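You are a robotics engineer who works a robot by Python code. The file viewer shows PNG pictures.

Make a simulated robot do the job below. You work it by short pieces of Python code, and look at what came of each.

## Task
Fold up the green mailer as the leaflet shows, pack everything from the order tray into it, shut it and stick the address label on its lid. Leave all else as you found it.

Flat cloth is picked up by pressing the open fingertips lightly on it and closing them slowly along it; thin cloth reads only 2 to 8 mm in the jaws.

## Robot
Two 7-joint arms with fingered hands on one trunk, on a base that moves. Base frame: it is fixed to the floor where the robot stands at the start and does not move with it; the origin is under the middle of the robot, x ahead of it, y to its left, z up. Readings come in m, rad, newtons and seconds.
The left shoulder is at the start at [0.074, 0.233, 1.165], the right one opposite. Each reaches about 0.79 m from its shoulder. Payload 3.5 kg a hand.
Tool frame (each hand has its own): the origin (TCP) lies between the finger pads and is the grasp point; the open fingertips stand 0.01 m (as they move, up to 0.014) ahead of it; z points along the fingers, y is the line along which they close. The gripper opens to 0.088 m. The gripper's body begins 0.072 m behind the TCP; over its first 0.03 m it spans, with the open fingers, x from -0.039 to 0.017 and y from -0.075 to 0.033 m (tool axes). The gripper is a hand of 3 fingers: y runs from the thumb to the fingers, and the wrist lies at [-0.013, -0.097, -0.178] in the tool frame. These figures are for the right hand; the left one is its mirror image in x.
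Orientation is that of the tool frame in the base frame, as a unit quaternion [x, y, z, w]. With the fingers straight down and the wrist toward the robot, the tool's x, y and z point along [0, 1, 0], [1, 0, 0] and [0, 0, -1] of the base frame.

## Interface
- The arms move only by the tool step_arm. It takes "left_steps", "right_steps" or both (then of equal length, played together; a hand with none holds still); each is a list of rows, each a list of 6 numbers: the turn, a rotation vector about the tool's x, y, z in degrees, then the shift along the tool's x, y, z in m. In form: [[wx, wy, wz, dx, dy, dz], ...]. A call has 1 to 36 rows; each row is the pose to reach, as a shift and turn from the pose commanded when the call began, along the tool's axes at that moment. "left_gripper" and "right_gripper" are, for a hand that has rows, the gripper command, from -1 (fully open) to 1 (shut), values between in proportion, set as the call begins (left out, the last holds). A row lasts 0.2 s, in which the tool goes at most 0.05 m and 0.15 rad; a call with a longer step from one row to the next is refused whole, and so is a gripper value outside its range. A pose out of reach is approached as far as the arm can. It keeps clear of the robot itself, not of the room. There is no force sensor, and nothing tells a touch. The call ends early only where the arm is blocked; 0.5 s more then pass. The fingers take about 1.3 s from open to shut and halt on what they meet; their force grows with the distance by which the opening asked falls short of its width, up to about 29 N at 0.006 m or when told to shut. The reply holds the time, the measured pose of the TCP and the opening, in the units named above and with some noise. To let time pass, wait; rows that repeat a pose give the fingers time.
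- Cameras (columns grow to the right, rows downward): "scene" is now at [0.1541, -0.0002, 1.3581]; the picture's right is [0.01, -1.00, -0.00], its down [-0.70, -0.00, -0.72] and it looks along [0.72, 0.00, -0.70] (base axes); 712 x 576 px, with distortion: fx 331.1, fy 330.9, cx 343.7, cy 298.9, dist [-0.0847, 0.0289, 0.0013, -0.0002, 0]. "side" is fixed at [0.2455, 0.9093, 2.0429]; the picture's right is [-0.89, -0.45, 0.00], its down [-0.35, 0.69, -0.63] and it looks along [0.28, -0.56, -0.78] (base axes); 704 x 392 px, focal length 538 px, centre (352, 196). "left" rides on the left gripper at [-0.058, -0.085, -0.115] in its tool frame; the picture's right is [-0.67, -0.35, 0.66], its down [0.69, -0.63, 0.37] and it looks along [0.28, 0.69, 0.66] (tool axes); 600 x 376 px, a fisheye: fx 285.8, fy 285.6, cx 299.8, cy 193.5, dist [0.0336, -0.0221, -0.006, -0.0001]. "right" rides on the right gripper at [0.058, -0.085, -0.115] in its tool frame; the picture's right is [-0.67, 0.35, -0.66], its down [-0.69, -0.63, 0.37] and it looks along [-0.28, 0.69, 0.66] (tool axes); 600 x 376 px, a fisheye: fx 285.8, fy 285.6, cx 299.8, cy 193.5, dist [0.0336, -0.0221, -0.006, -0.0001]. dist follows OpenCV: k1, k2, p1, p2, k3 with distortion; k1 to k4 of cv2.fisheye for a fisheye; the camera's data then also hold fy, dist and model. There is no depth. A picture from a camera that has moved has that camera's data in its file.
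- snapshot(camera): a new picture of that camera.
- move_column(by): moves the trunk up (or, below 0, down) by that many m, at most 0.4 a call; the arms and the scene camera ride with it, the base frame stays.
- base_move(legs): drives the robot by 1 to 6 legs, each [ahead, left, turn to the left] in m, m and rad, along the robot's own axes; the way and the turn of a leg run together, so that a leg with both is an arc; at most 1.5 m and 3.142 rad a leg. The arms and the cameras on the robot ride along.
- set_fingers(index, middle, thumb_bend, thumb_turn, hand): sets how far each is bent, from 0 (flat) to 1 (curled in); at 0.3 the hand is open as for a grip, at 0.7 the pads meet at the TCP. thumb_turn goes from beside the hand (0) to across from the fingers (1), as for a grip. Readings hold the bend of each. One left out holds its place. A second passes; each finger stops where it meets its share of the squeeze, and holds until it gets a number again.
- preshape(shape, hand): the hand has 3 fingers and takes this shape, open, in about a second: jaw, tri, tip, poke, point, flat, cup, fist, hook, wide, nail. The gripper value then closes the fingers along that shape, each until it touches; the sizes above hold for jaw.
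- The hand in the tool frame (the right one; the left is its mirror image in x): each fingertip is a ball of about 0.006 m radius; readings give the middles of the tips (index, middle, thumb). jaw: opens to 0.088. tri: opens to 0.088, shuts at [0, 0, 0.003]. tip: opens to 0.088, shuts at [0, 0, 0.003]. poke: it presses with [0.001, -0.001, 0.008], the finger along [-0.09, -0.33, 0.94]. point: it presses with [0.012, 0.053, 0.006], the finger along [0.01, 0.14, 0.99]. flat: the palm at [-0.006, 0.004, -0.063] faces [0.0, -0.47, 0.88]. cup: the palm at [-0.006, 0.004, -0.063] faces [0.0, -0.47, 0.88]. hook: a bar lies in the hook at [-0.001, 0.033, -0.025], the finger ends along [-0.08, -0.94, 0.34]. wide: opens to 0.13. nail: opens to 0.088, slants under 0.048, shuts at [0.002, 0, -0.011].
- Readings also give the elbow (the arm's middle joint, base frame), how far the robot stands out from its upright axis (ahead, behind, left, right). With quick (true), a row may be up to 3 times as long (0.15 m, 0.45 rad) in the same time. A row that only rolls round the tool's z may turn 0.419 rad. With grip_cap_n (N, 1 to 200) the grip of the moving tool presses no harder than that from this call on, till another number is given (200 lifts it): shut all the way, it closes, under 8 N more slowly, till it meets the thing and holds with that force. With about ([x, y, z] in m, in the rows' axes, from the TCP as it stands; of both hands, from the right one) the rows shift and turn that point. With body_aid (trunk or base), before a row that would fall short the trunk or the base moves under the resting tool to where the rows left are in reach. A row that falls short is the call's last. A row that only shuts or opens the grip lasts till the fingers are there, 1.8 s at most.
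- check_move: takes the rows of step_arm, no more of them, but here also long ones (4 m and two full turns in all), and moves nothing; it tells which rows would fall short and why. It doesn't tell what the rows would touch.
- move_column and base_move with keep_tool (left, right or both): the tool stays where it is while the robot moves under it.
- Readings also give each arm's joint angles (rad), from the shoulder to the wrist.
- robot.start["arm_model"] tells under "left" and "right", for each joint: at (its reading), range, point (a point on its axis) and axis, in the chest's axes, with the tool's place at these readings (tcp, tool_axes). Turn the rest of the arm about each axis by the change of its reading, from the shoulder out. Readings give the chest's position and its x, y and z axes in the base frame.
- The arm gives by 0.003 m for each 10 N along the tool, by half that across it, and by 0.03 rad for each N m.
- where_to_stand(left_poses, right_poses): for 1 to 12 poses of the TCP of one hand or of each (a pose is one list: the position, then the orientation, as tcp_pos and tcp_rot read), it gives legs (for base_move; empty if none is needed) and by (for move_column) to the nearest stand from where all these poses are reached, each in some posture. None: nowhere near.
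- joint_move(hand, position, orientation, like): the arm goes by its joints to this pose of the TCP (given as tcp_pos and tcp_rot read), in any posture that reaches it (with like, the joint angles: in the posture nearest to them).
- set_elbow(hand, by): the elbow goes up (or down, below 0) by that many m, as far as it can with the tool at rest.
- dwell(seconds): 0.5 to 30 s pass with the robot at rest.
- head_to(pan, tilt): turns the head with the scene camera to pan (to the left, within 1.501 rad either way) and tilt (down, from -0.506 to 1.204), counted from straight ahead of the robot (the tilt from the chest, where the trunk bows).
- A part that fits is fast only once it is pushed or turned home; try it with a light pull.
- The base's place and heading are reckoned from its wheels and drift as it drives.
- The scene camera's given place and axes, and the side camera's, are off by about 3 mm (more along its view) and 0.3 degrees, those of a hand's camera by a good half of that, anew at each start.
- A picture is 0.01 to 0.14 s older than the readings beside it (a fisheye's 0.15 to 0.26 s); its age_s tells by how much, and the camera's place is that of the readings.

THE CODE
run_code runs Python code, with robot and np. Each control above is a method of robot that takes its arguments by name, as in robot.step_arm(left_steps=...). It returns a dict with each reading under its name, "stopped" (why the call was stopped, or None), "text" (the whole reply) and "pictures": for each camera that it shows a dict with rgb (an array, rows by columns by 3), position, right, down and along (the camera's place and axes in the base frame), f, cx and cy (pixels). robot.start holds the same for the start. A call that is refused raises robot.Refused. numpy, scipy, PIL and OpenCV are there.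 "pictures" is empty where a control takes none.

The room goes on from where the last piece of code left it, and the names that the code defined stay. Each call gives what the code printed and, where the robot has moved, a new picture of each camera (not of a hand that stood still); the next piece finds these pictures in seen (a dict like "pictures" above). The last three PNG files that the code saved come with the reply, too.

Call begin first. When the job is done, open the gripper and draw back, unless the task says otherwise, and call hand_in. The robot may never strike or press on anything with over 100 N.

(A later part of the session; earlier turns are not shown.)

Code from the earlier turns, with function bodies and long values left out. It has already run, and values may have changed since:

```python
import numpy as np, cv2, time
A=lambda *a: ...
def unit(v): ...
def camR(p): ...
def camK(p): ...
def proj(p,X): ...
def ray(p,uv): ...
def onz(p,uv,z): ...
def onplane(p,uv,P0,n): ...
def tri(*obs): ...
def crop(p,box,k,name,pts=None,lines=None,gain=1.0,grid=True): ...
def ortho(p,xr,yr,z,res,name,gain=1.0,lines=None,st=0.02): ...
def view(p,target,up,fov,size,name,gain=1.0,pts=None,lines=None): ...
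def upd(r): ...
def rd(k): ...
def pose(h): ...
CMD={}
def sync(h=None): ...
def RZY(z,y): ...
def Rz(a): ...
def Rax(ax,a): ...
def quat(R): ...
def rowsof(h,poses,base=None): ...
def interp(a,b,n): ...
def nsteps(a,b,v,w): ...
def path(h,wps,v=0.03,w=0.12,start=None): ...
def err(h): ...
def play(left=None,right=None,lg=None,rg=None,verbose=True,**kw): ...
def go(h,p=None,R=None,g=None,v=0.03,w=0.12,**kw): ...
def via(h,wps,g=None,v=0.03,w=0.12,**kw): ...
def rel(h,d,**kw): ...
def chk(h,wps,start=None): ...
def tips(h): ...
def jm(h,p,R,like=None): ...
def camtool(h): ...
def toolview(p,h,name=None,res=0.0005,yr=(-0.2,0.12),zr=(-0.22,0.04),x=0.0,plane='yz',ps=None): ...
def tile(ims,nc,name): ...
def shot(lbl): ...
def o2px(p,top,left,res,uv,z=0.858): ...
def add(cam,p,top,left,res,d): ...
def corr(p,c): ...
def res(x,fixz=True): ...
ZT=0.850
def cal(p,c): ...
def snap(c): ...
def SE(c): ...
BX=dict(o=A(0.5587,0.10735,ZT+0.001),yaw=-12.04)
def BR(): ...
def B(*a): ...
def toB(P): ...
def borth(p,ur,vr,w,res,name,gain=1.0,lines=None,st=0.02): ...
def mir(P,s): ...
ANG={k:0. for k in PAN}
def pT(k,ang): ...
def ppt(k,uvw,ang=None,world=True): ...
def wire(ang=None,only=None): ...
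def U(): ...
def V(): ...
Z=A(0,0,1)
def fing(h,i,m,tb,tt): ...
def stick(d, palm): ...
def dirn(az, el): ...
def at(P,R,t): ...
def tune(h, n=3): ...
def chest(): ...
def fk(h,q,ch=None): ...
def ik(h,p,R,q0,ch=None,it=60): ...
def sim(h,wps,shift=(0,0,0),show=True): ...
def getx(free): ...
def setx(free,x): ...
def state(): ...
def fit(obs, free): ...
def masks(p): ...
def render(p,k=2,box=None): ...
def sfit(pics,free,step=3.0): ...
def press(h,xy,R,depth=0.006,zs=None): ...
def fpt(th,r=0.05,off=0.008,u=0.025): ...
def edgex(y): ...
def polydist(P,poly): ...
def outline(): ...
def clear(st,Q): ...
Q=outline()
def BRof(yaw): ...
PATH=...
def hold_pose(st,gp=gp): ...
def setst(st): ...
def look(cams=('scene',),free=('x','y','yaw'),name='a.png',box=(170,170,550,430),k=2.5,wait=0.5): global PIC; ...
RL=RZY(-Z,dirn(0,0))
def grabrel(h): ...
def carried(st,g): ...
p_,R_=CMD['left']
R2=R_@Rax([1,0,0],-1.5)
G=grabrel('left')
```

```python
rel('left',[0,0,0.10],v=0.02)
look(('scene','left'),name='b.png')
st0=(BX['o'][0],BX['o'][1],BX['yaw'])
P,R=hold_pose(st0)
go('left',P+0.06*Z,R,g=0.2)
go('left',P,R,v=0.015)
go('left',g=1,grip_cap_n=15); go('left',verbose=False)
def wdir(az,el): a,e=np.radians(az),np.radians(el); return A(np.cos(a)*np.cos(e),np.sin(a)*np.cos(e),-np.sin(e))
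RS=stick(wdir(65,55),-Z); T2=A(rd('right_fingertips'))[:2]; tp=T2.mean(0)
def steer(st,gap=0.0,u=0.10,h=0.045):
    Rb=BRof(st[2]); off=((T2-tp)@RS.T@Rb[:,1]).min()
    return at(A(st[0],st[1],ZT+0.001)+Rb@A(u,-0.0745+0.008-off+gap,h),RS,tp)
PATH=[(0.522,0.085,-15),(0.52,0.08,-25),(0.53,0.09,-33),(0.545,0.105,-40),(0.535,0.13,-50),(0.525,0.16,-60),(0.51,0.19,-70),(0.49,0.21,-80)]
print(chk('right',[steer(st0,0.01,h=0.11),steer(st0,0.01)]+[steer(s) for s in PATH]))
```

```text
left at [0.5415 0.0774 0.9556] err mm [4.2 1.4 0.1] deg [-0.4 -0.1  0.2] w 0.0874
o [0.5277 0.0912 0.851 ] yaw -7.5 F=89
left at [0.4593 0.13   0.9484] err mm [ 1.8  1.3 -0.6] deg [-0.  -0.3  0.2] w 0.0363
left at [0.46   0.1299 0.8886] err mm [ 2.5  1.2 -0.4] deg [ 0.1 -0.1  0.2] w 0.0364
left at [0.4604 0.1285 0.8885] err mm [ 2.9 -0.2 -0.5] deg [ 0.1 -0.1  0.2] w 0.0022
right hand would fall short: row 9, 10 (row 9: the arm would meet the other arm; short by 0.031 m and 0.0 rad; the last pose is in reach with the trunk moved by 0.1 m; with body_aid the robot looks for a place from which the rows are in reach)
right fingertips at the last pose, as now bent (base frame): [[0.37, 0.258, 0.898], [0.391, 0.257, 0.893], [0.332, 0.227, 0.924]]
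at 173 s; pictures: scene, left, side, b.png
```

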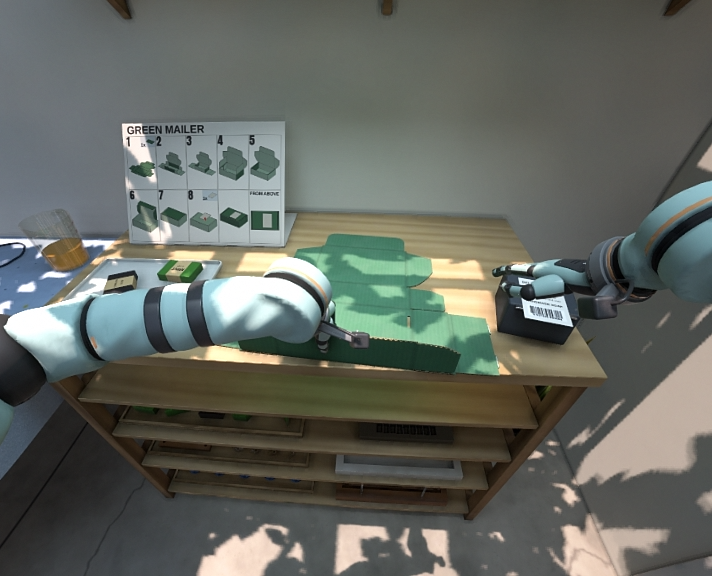

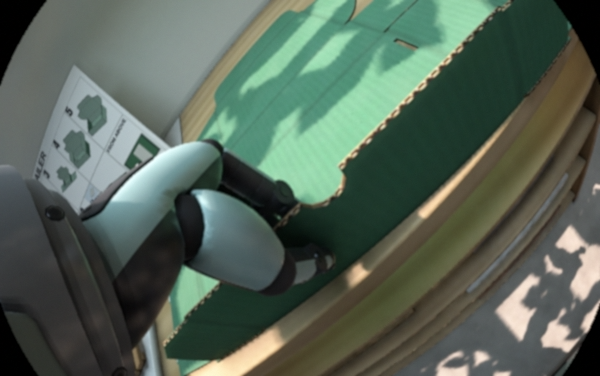

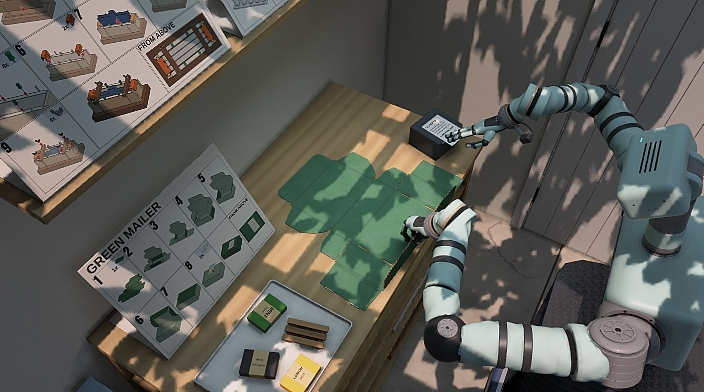

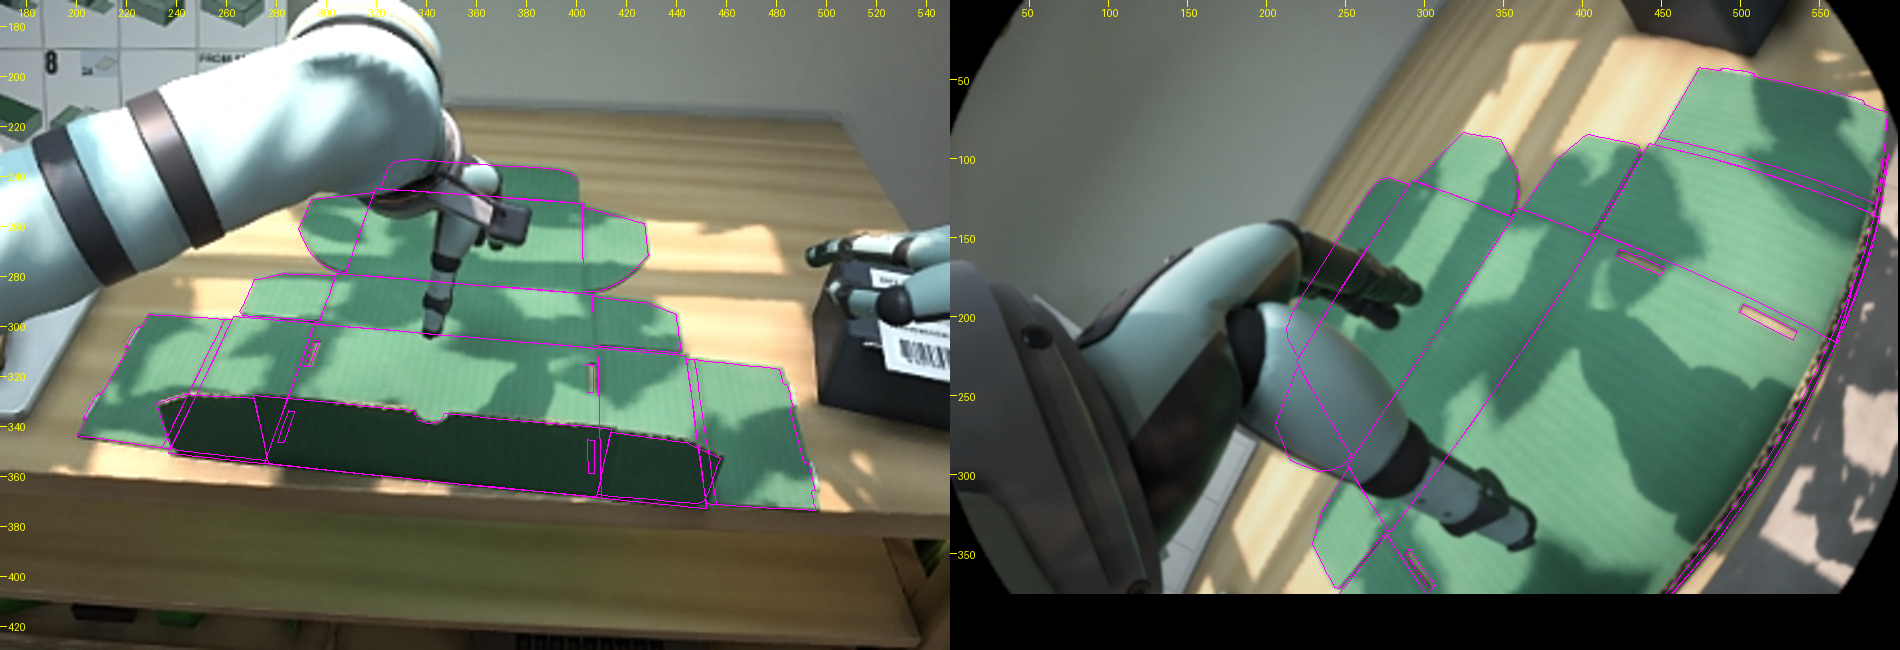

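```python
def stpath(a,lst,dy=1.5,dp=0.006):
    out=[];a=A(a)
    for b in lst:
        b=A(b); n=max(1,int(np.ceil(max(abs(b[2]-a[2])/dy,np.linalg.norm(b[:2]-a[:2])/dp)))); out+=[a+(b-a)*t for t in np.arange(1,n+1)/n]; a=b
    return out
PATH[0]=(0.522,0.092,-15); PATH[1]=(0.52,0.083,-25)
sp=stpath(st0,PATH); print(min(min(clear(s,Q).values()) for s in sp))
via('right',[steer(st0,0.012,h=0.12)])
via('right',[steer(st0,0.012,h=0.052),steer(st0,0.0,h=0.052)],v=0.012)
sp=stpath(st0,PATH[:3])
play(left=[hold_pose(s) for s in sp],right=[steer(s,h=0.052) for s in sp])
setst(PATH[2]); look(('scene','left'))
print(clear((BX['o'][0],BX['o'][1],BX['yaw']),Q))
```

```text
0.02
right at [ 0.4348 -0.0808  0.9652] err mm [ 0.   0.8 -1.5] deg [-0.2 -0.1 -0.3] w 0.0401
right at [ 0.4227 -0.0765  0.8983] err mm [-0.2  3.5 -0.4] deg [-0.2 -0.1 -0.3] w 0.0402
left at [0.4854 0.1548 0.8902] err mm [2.6 0.7 1.2] deg [-0.1  0.1  0.2] w 0.0003
right at [ 0.3901 -0.0406  0.8987] err mm [-1.1  1.4  0. ] deg [-0.2 -0.1 -0.3] w 0.0424
o [0.5299 0.0921 0.851 ] yaw -33.1 F=89
{'tray': 0.042, 'leaf': 0.095, 'disp': 0.052, 'wall': 0.117}
at 182 s; pictures: scene, right, left, side, a.png
```

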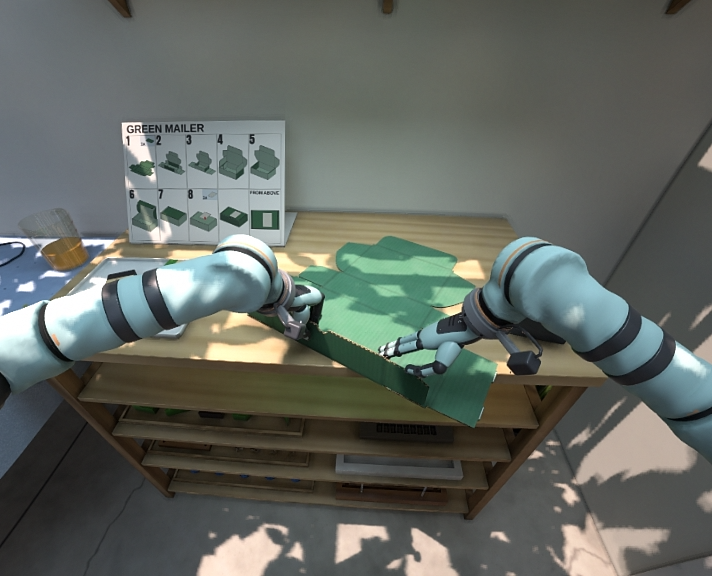

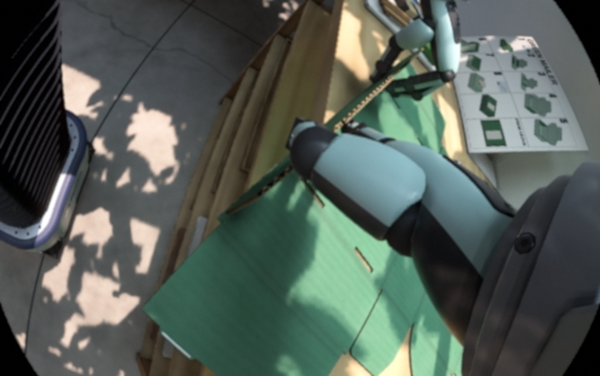

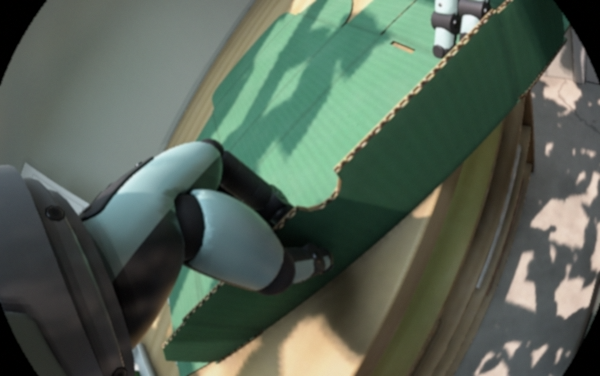

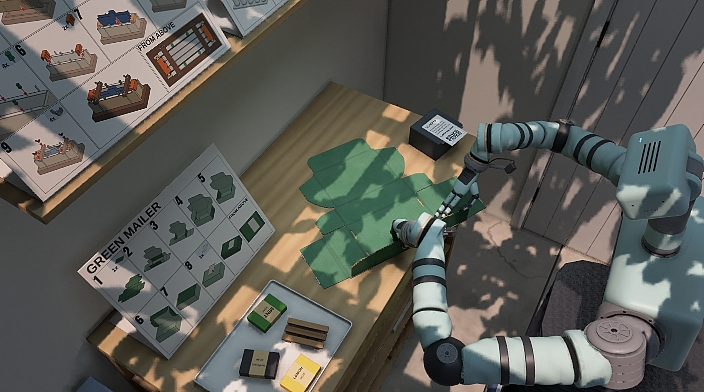

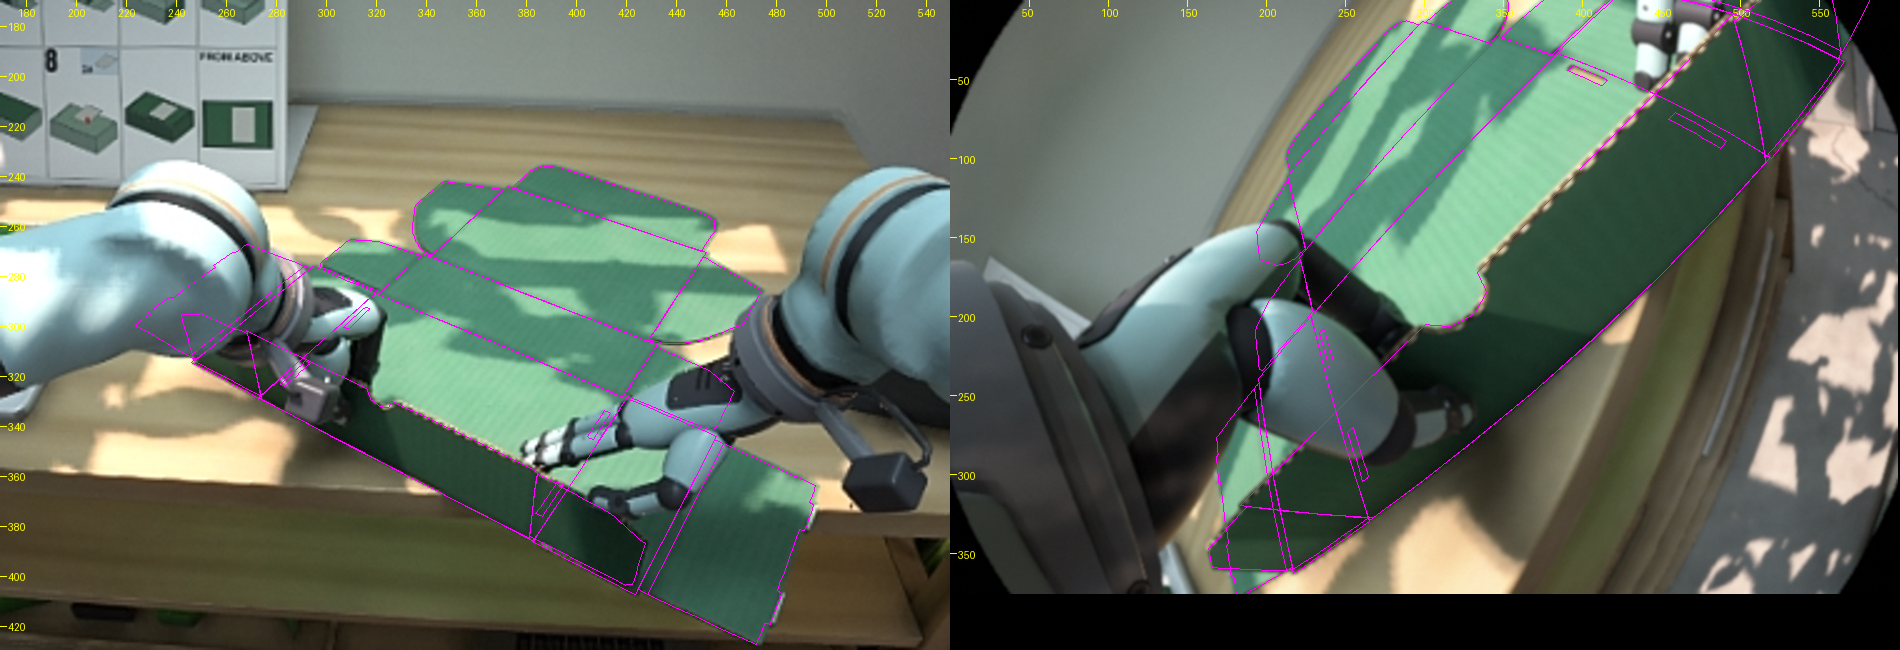

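```python
sp=stpath(PATH[2],PATH[3:6])
ok=play(left=[hold_pose(s) for s in sp],right=[steer(s,h=0.052) for s in sp])
setst(PATH[5]); look(('scene','left'),name='b.png')
c=clear((BX['o'][0],BX['o'][1],BX['yaw']),Q); print(c)
if ok and min(c.values())>0.02 and abs(BX['yaw']+60)<4:
    sp=stpath(PATH[5],PATH[6:])
    play(left=[hold_pose(s) for s in sp],right=[steer(s,h=0.052) for s in sp])
    setst(PATH[-1]); look(('scene','left'))
    print(clear((BX['o'][0],BX['o'][1],BX['yaw']),Q))
```

```text
left at [0.5133 0.2409 0.8888] err mm [ 1.3  2.4 -0.2] deg [-0.4  0.2  0.3] w 0.0004
right at [0.3706 0.0845 0.8993] err mm [-1.3  1.2  0.6] deg [-0.2 -0.1 -0.3] w 0.04
o [0.5248 0.1636 0.851 ] yaw -59.1 F=89
{'tray': 0.03, 'leaf': 0.041, 'disp': 0.042, 'wall': 0.189}
left at [0.507  0.2906 0.888 ] err mm [ 2.4  2.4 -1. ] deg [-0.4  0.2  0.3] w 0.0
right at [0.3428 0.1791 0.8969] err mm [-1.6  2.6 -1.8] deg [-0.2 -0.1 -0.3] w 0.0426
o [0.4874 0.2137 0.851 ] yaw -82.1 F=89
{'tray': 0.067, 'leaf': 0.075, 'disp': 0.058, 'wall': 0.24}
at 191 s; pictures: scene, right, left, side, b.png, a.png
```

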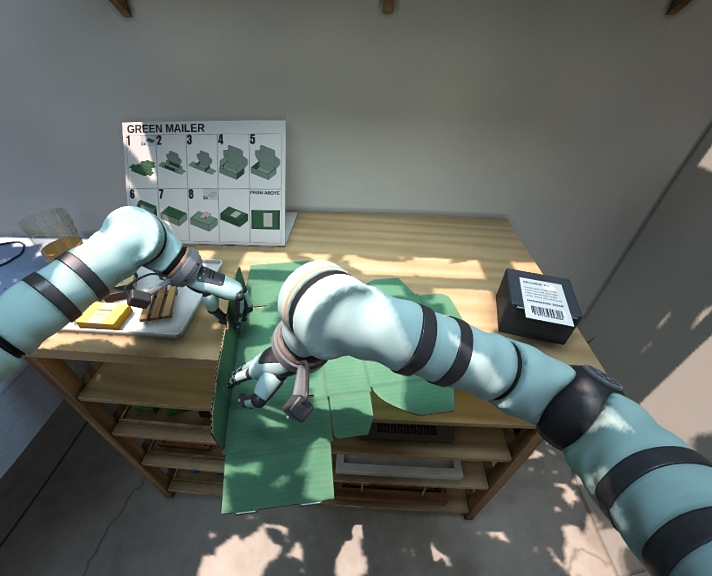

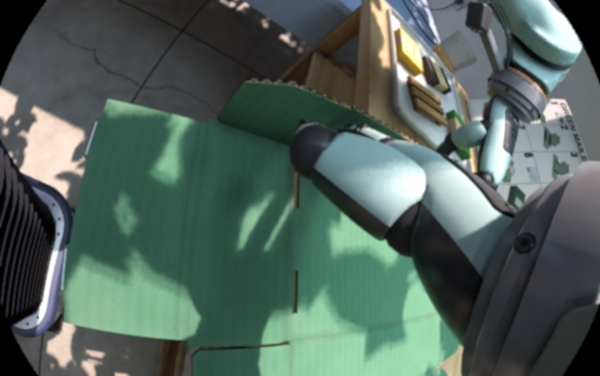

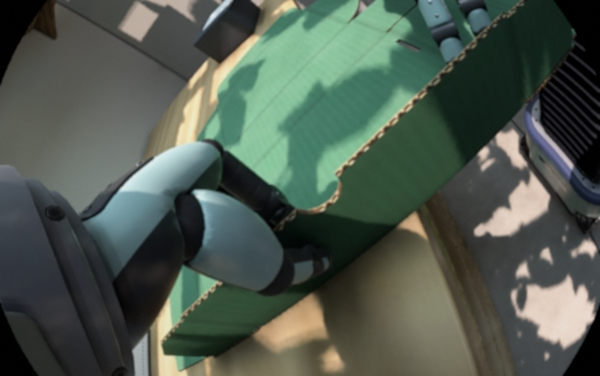

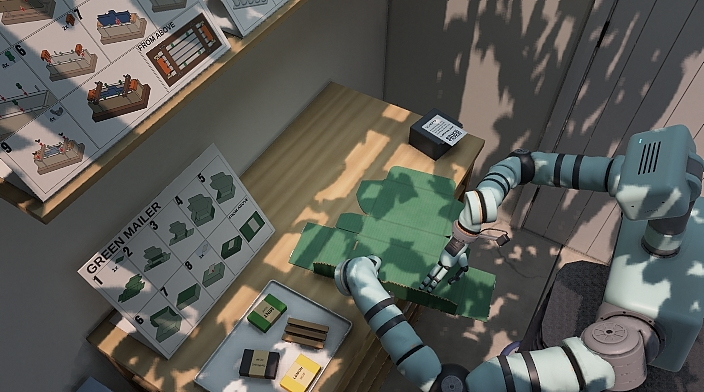

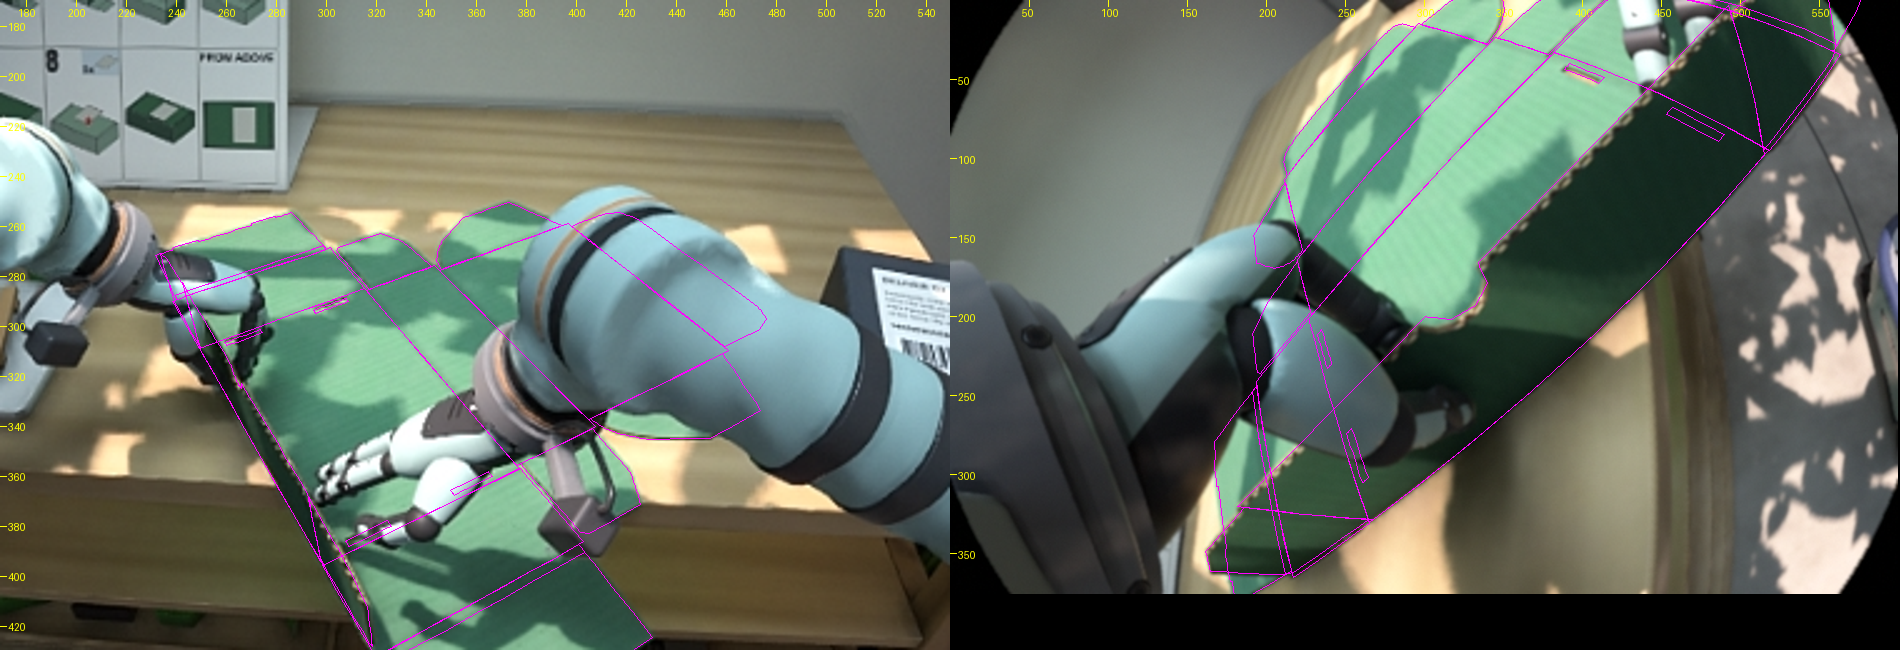

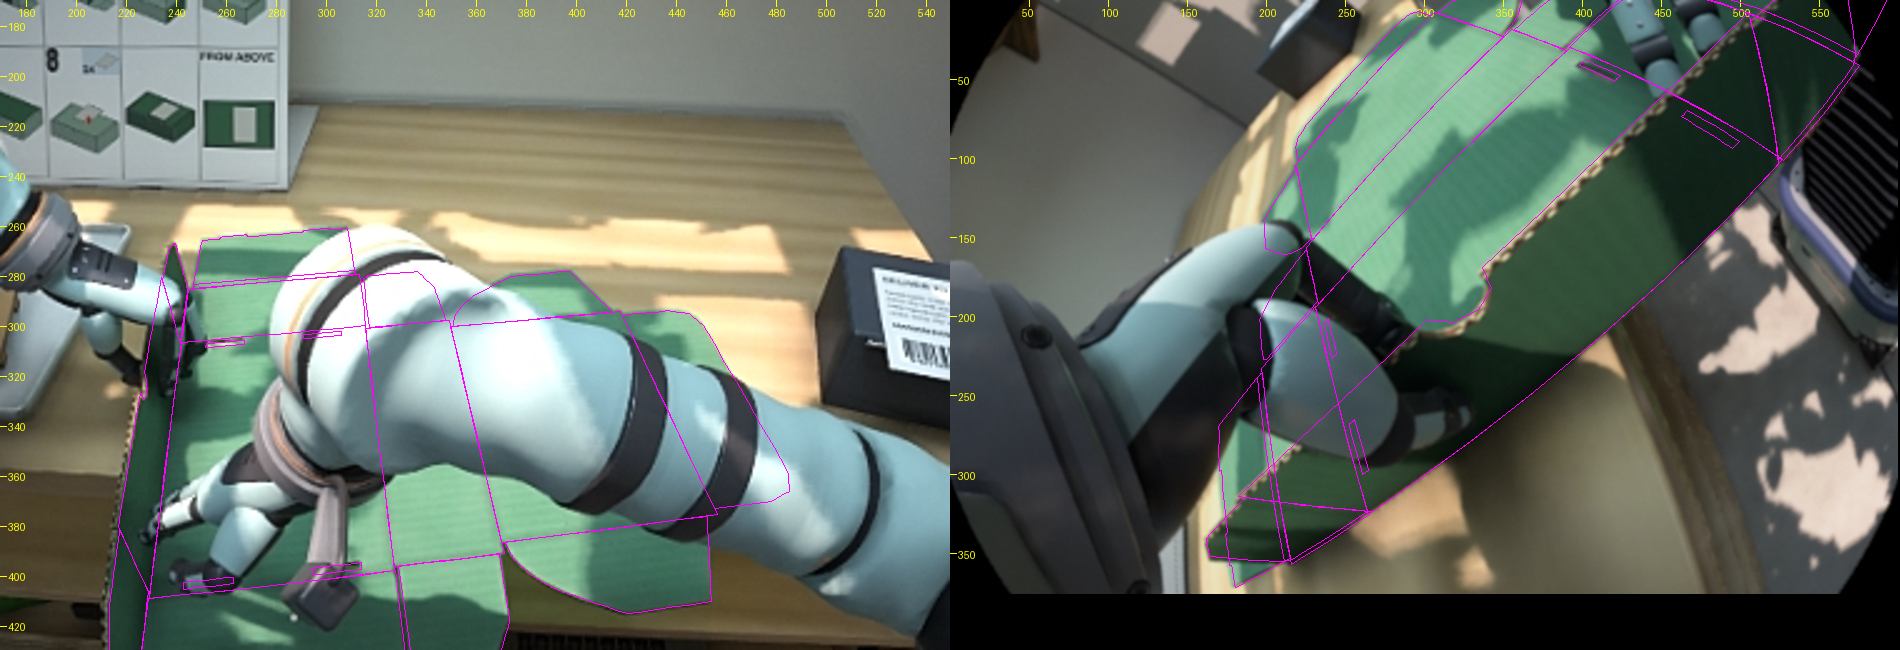

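```python
rel('right',-0.02*wdir(65,0)+0.06*Z,v=0.02)
go('right',A(0.36,-0.12,0.97),stick(wdir(65,35),-Z))
go('left',g=0.2); go('left',verbose=False)
rel('left',[0,0,0.06],v=0.015)
look(('scene','left','right'),box=(170,230,550,520))
RL=RZY(-Z,V())
go('left',B(0.005,-0.019,0.10),RL,g=-0.1,grip_cap_n=200)
press('left',B(0.005,-0.019,0),RL,0.007)
print(toB(tips('left')))
tm=A(rd('right_fingertips'))[1]
def kdir(az,el): return dirn(90+az,el)
def kpt(th,r=0.055,off=0.008,u=0.086):
    t=np.radians(th); return B(u,0.0745+r*np.cos(t)+off*np.sin(t), r*np.sin(t)-off*np.cos(t))
def kp(th,el,u=0.086,r=0.055,az=65,off=0.008): return at(kpt(th,r,off,u),stick(kdir(az,el),-Z),tm)
Ra=stick(kdir(65,0),-Z); Rb_=stick(kdir(65,-7),-Z)
W0=[at(B(0.20,0.18,0.06),stick(kdir(65,15),-Z),tm),at(B(0.20,0.18,-0.04),Ra,tm),at(B(0.10,0.135,-0.035),Rb_,tm),at(B(0.086,0.128,-0.022),Rb_,tm)]
W1=[kp(0,-7),kp(15,-5),kp(30,0),kp(45,8),kp(60,14,u=0.07),kp(75,18,u=0.05),kp(90,22,u=0.035),kp(105,25,u=0.035),kp(120,25,u=0.035)]
print(chk('right',W0+W1)); sim('right',W0+W1)
```

```text
right at [0.3365 0.1606 0.9588] err mm [0.6 2.3 0.1] deg [-0.2 -0.1 -0.3] w 0.0401
right at [ 0.3604 -0.1181  0.9702] err mm [0.4 1.9 0.2] deg [-0.2 -0.1  0.1] w 0.0401
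left at [0.5074 0.289  0.8884] err mm [ 2.8  0.8 -0.6] deg [-0.2  0.1  0.3] w 0.0345
left at [0.5075 0.2886 0.9499] err mm [2.9 0.4 0.9] deg [-0.2  0.1  0.3] w 0.0346
o [0.4856 0.2131 0.851 ] yaw -81.9 F=89
left at [0.4806 0.2317 0.9498] err mm [ 2.6  0.4 -1.2] deg [-0.1 -0.4  0.2] w 0.0478
left at [0.4798 0.2308 0.8632] err mm [ 1.8 -0.5  5.3] deg [-0.3 -0.4  0.2] w 0.0477
 tips z [0.0084 0.0079 0.0101]
[[ 0.0079  0.0109  0.0091]
 [-0.0067  0.0119  0.0086]
 [ 0.003  -0.0503  0.0108]]
every row is in reach
right fingertips at the last pose, as now bent (base frame): [[0.437, 0.153, 0.902], [0.458, 0.157, 0.902], [0.402, 0.11, 0.903]]
 q [ 0.17  0.51  0.11  2.22  1.98 -1.59 -0.33] miss 0.000 margin 0.30 elbow [-0.   -0.29  0.82]
 q [ 0.06  0.21  0.13  1.79  2.12 -1.62 -0.96] miss 0.000 margin 0.61 elbow [-0.04 -0.21  0.79]
 q [ 0.37  0.08  0.13  1.42  2.07 -1.55 -1.11] miss 0.000 margin 0.48 elbow [ 0.05 -0.16  0.79]
 q [ 0.41  0.07  0.12  1.42  2.05 -1.53 -1.08] miss 0.000 margin 0.47 elbow [ 0.07 -0.15  0.8 ]
 q [ 0.41  0.08  0.11  1.47  2.04 -1.52 -1.03] miss 0.000 margin 0.48 elbow [ 0.07 -0.16  0.8 ]
 q [ 0.41  0.11  0.09  1.54  2.   -1.5  -0.95] miss 0.000 margin 0.51 elbow [ 0.07 -0.16  0.8 ]
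 q [ 0.41  0.16  0.05  1.66  1.92 -1.48 -0.8 ] miss 0.000 margin 0.56 elbow [ 0.07 -0.18  0.8 ]
 q [ 0.45  0.25 -0.01  1.78  1.8  -1.49 -0.58] miss 0.000 margin 0.65 elbow [ 0.08 -0.2   0.81]
 q [ 0.54  0.3  -0.07  1.79  1.73 -1.52 -0.42] miss 0.000 margin 0.70 elbow [ 0.11 -0.21  0.82]
 q [ 0.64  0.31 -0.11  1.75  1.68 -1.54 -0.32] miss 0.000 margin 0.72 elbow [ 0.14 -0.21  0.84]
 q [ 0.73  0.32 -0.16  1.71  1.64 -1.57 -0.23] miss 0.000 margin 0.72 elbow [ 0.16 -0.2   0.85]
 q [ 0.77  0.32 -0.2   1.72  1.6  -1.6  -0.15] miss 0.000 margin 0.72 elbow [ 0.17 -0.2   0.86]
 q [ 0.77  0.29 -0.22  1.72  1.57 -1.58 -0.15] miss 0.000 margin 0.70 elbow [ 0.17 -0.19  0.85]
at 202 s; pictures: scene, right, left, side, a.png
```

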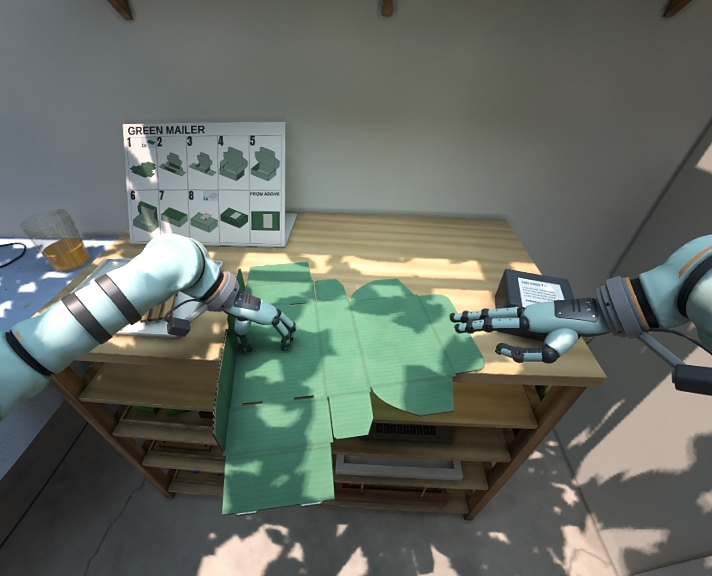

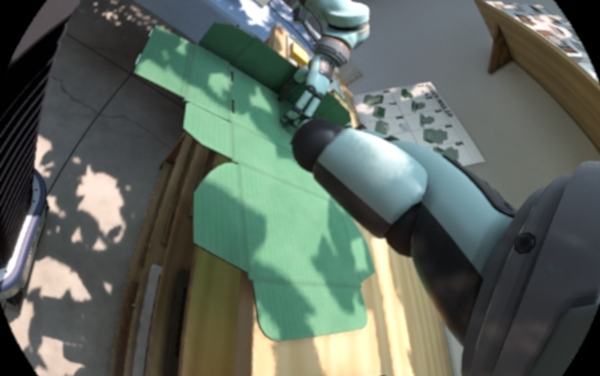

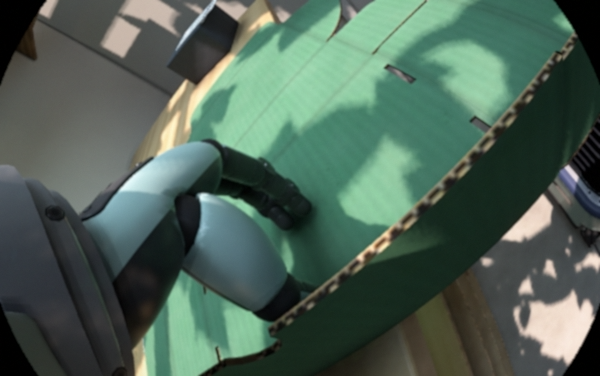

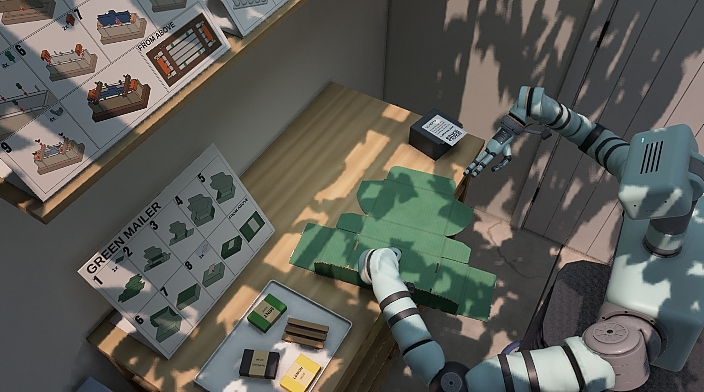

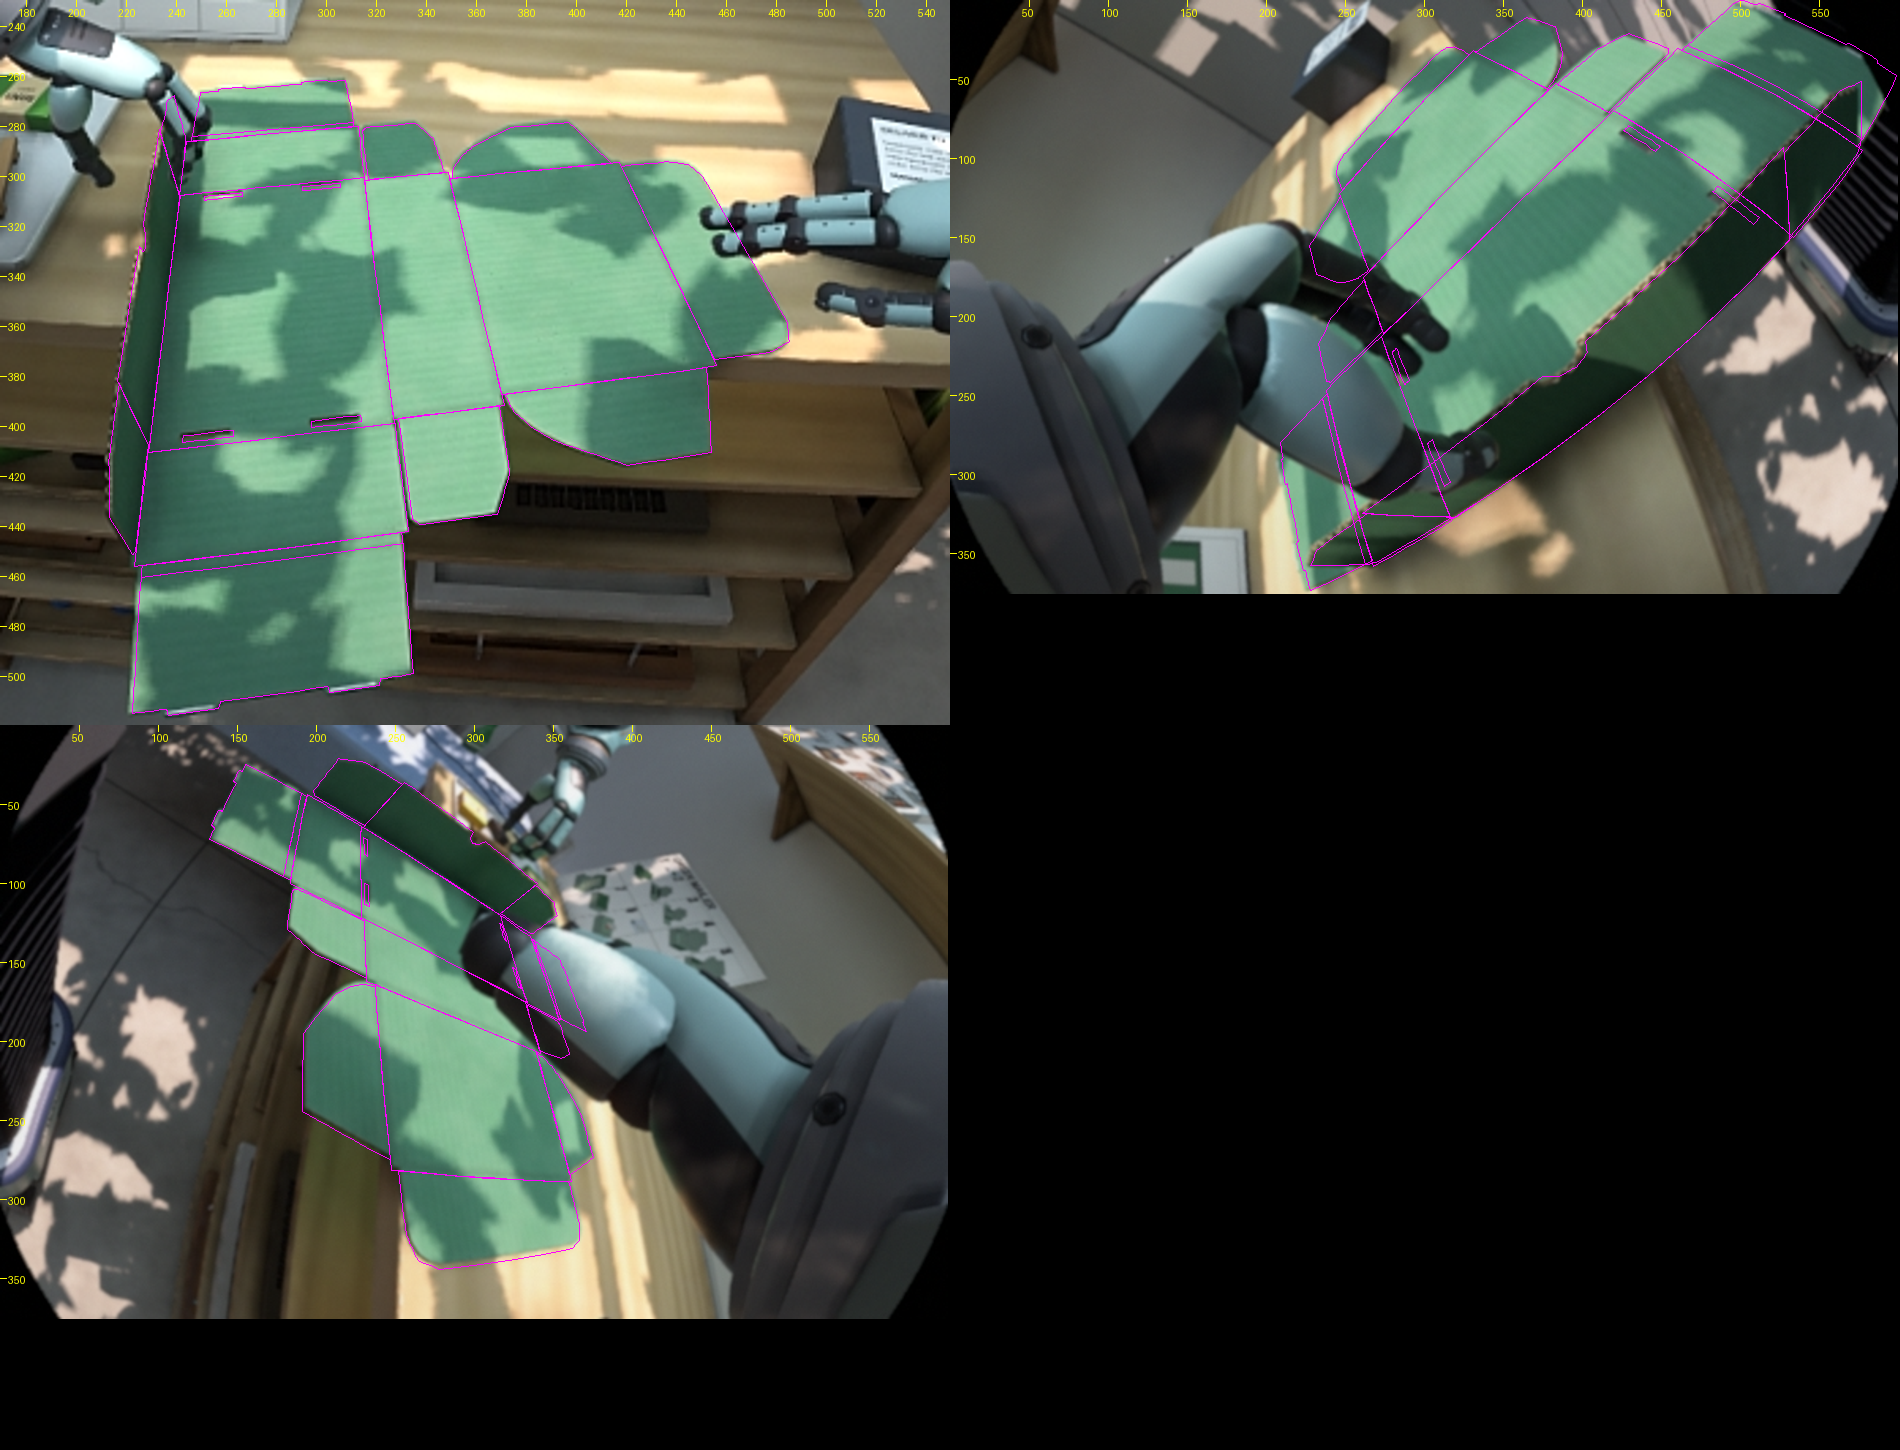

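```python
p_,R_=CMD['left']; go('left',p_,R_@Rax([1,0,0],-1.2),verbose=False)
via('right',W0[:2]); via('right',W0[2:],v=0.012)
print(toB(tips('right')),rd('right_elbow'))
via('right',W1[:4],v=0.006,w=0.04)
ANG['K']=45
look(('scene','left','side'),free=('x','y','yaw','K','lid'),box=(170,230,550,520))
```

```text
right at [ 0.2874 -0.0372  0.7345] err mm [-2.7  1.8 -0.5] deg [ 0.1 -0.2  0.2] w 0.04
right at [0.3983 0.039  0.7462] err mm [-0.1  1.2 -1.2] deg [-0.3 -0.   0.2] w 0.0402
[[ 0.1064  0.1254 -0.0282]
 [ 0.0861  0.1263 -0.0234]
 [ 0.1429  0.1566 -0.0548]] [0.065, -0.1868, 0.7995]
right at [0.3918 0.0271 0.8126] err mm [ 0.4 -0.6 -3.4] deg [-0.3  0.  -0.2] w 0.0399
o [0.4871 0.2152 0.851 ] yaw -81.6 F=89 K=38
at 213 s; pictures: scene, right, side, a.png
```

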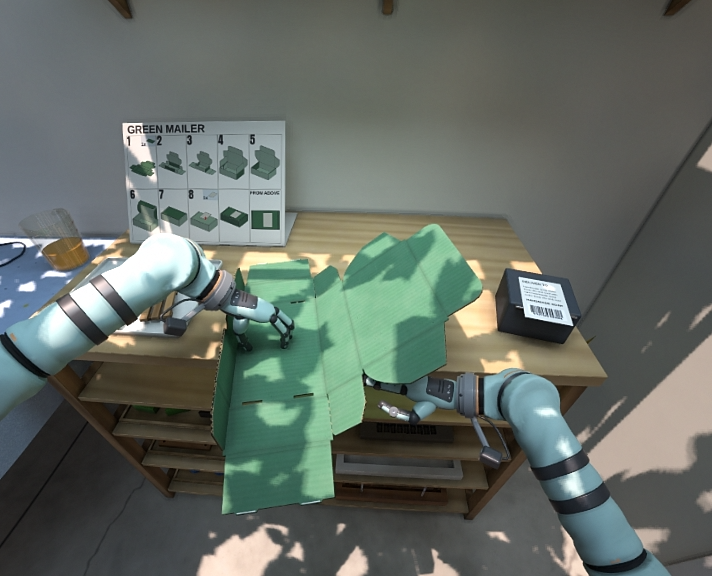

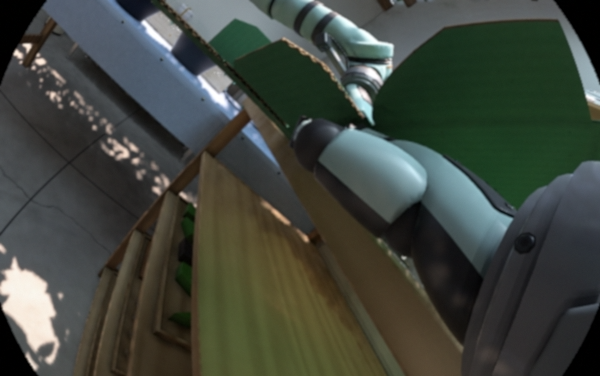

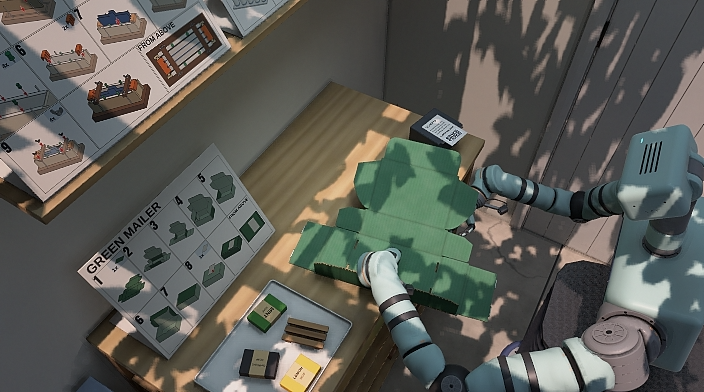

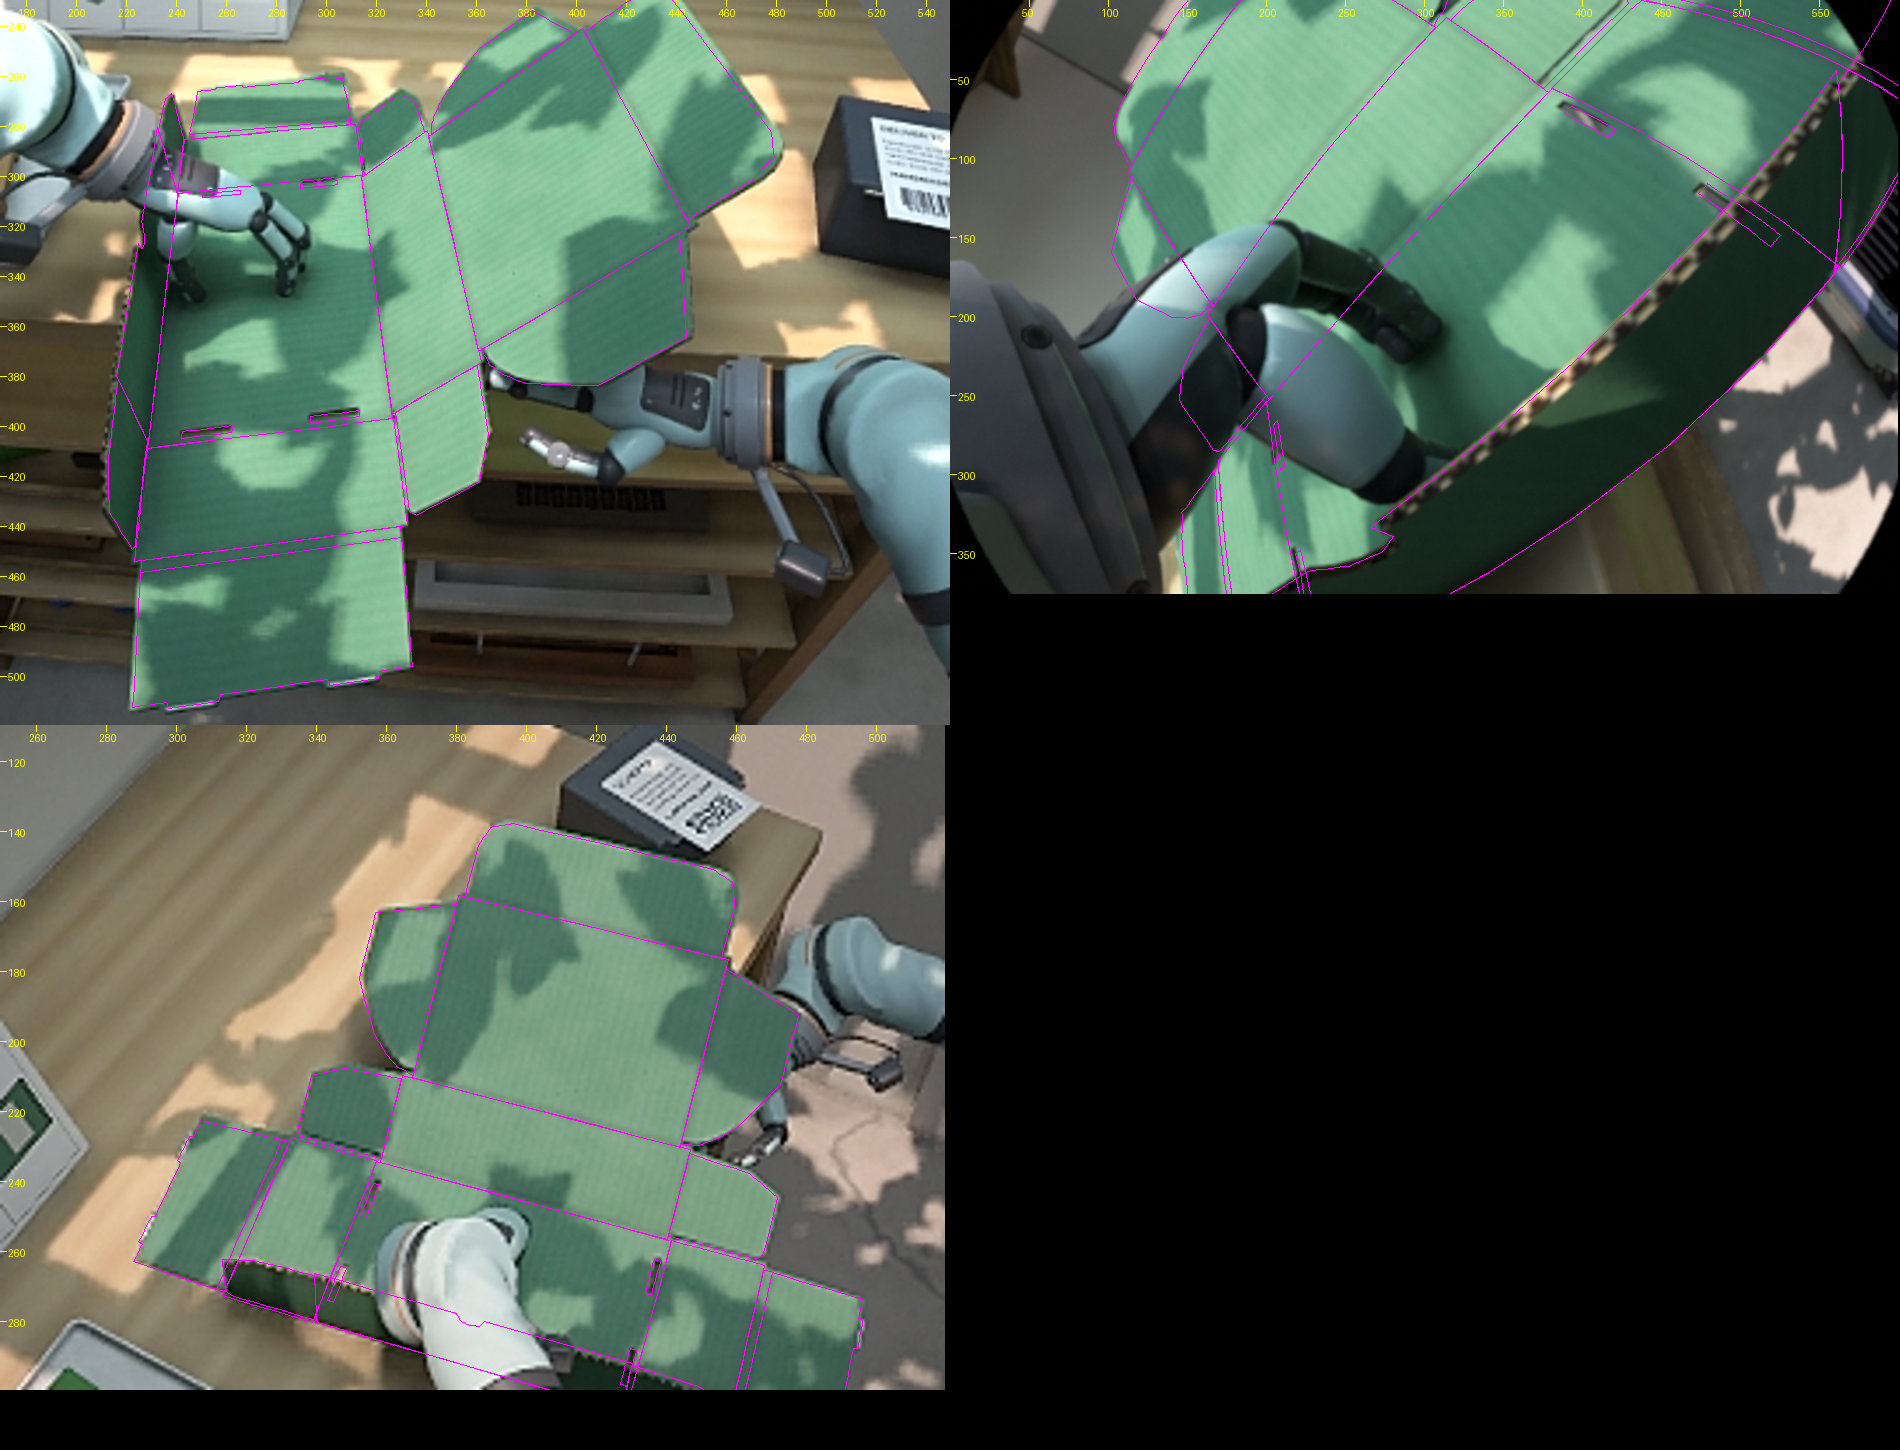

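```python
W2=[kp(60,14,u=0.072,r=0.053),kp(75,18,u=0.055,r=0.052),kp(90,22,u=0.04,r=0.051)]
via('right',W2,v=0.006,w=0.04)
ANG['K']=86
look(('scene','left'),free=('x','y','yaw','K'),box=(170,170,550,480),name='b.png')
if abs(BX['yaw']+81.8)<2.5:
    via('right',[kp(100,24,u=0.035,r=0.05),kp(110,25,u=0.035,r=0.049),kp(119,25,u=0.035,r=0.048)],v=0.006,w=0.04)
    ANG['K']=116
    look(('scene','left'),free=('K',),box=(100,170,480,480))
```

```text
right at [0.4299 0.0579 0.8524] err mm [ 0.  -0.2  2. ] deg [ 0.6  0.1 -0.2] w 0.0356
o [0.4828 0.214  0.851 ] yaw -83.6 F=89 K=91
right at [0.4221 0.081  0.8518] err mm [ 0.5 -0.2  2.5] deg [ 0.9 -0.2 -0.4] w 0.0407
o [0.4828 0.214  0.851 ] yaw -83.6 F=89 K=115
at 218 s; pictures: scene, right, side, b.png, a.png
```

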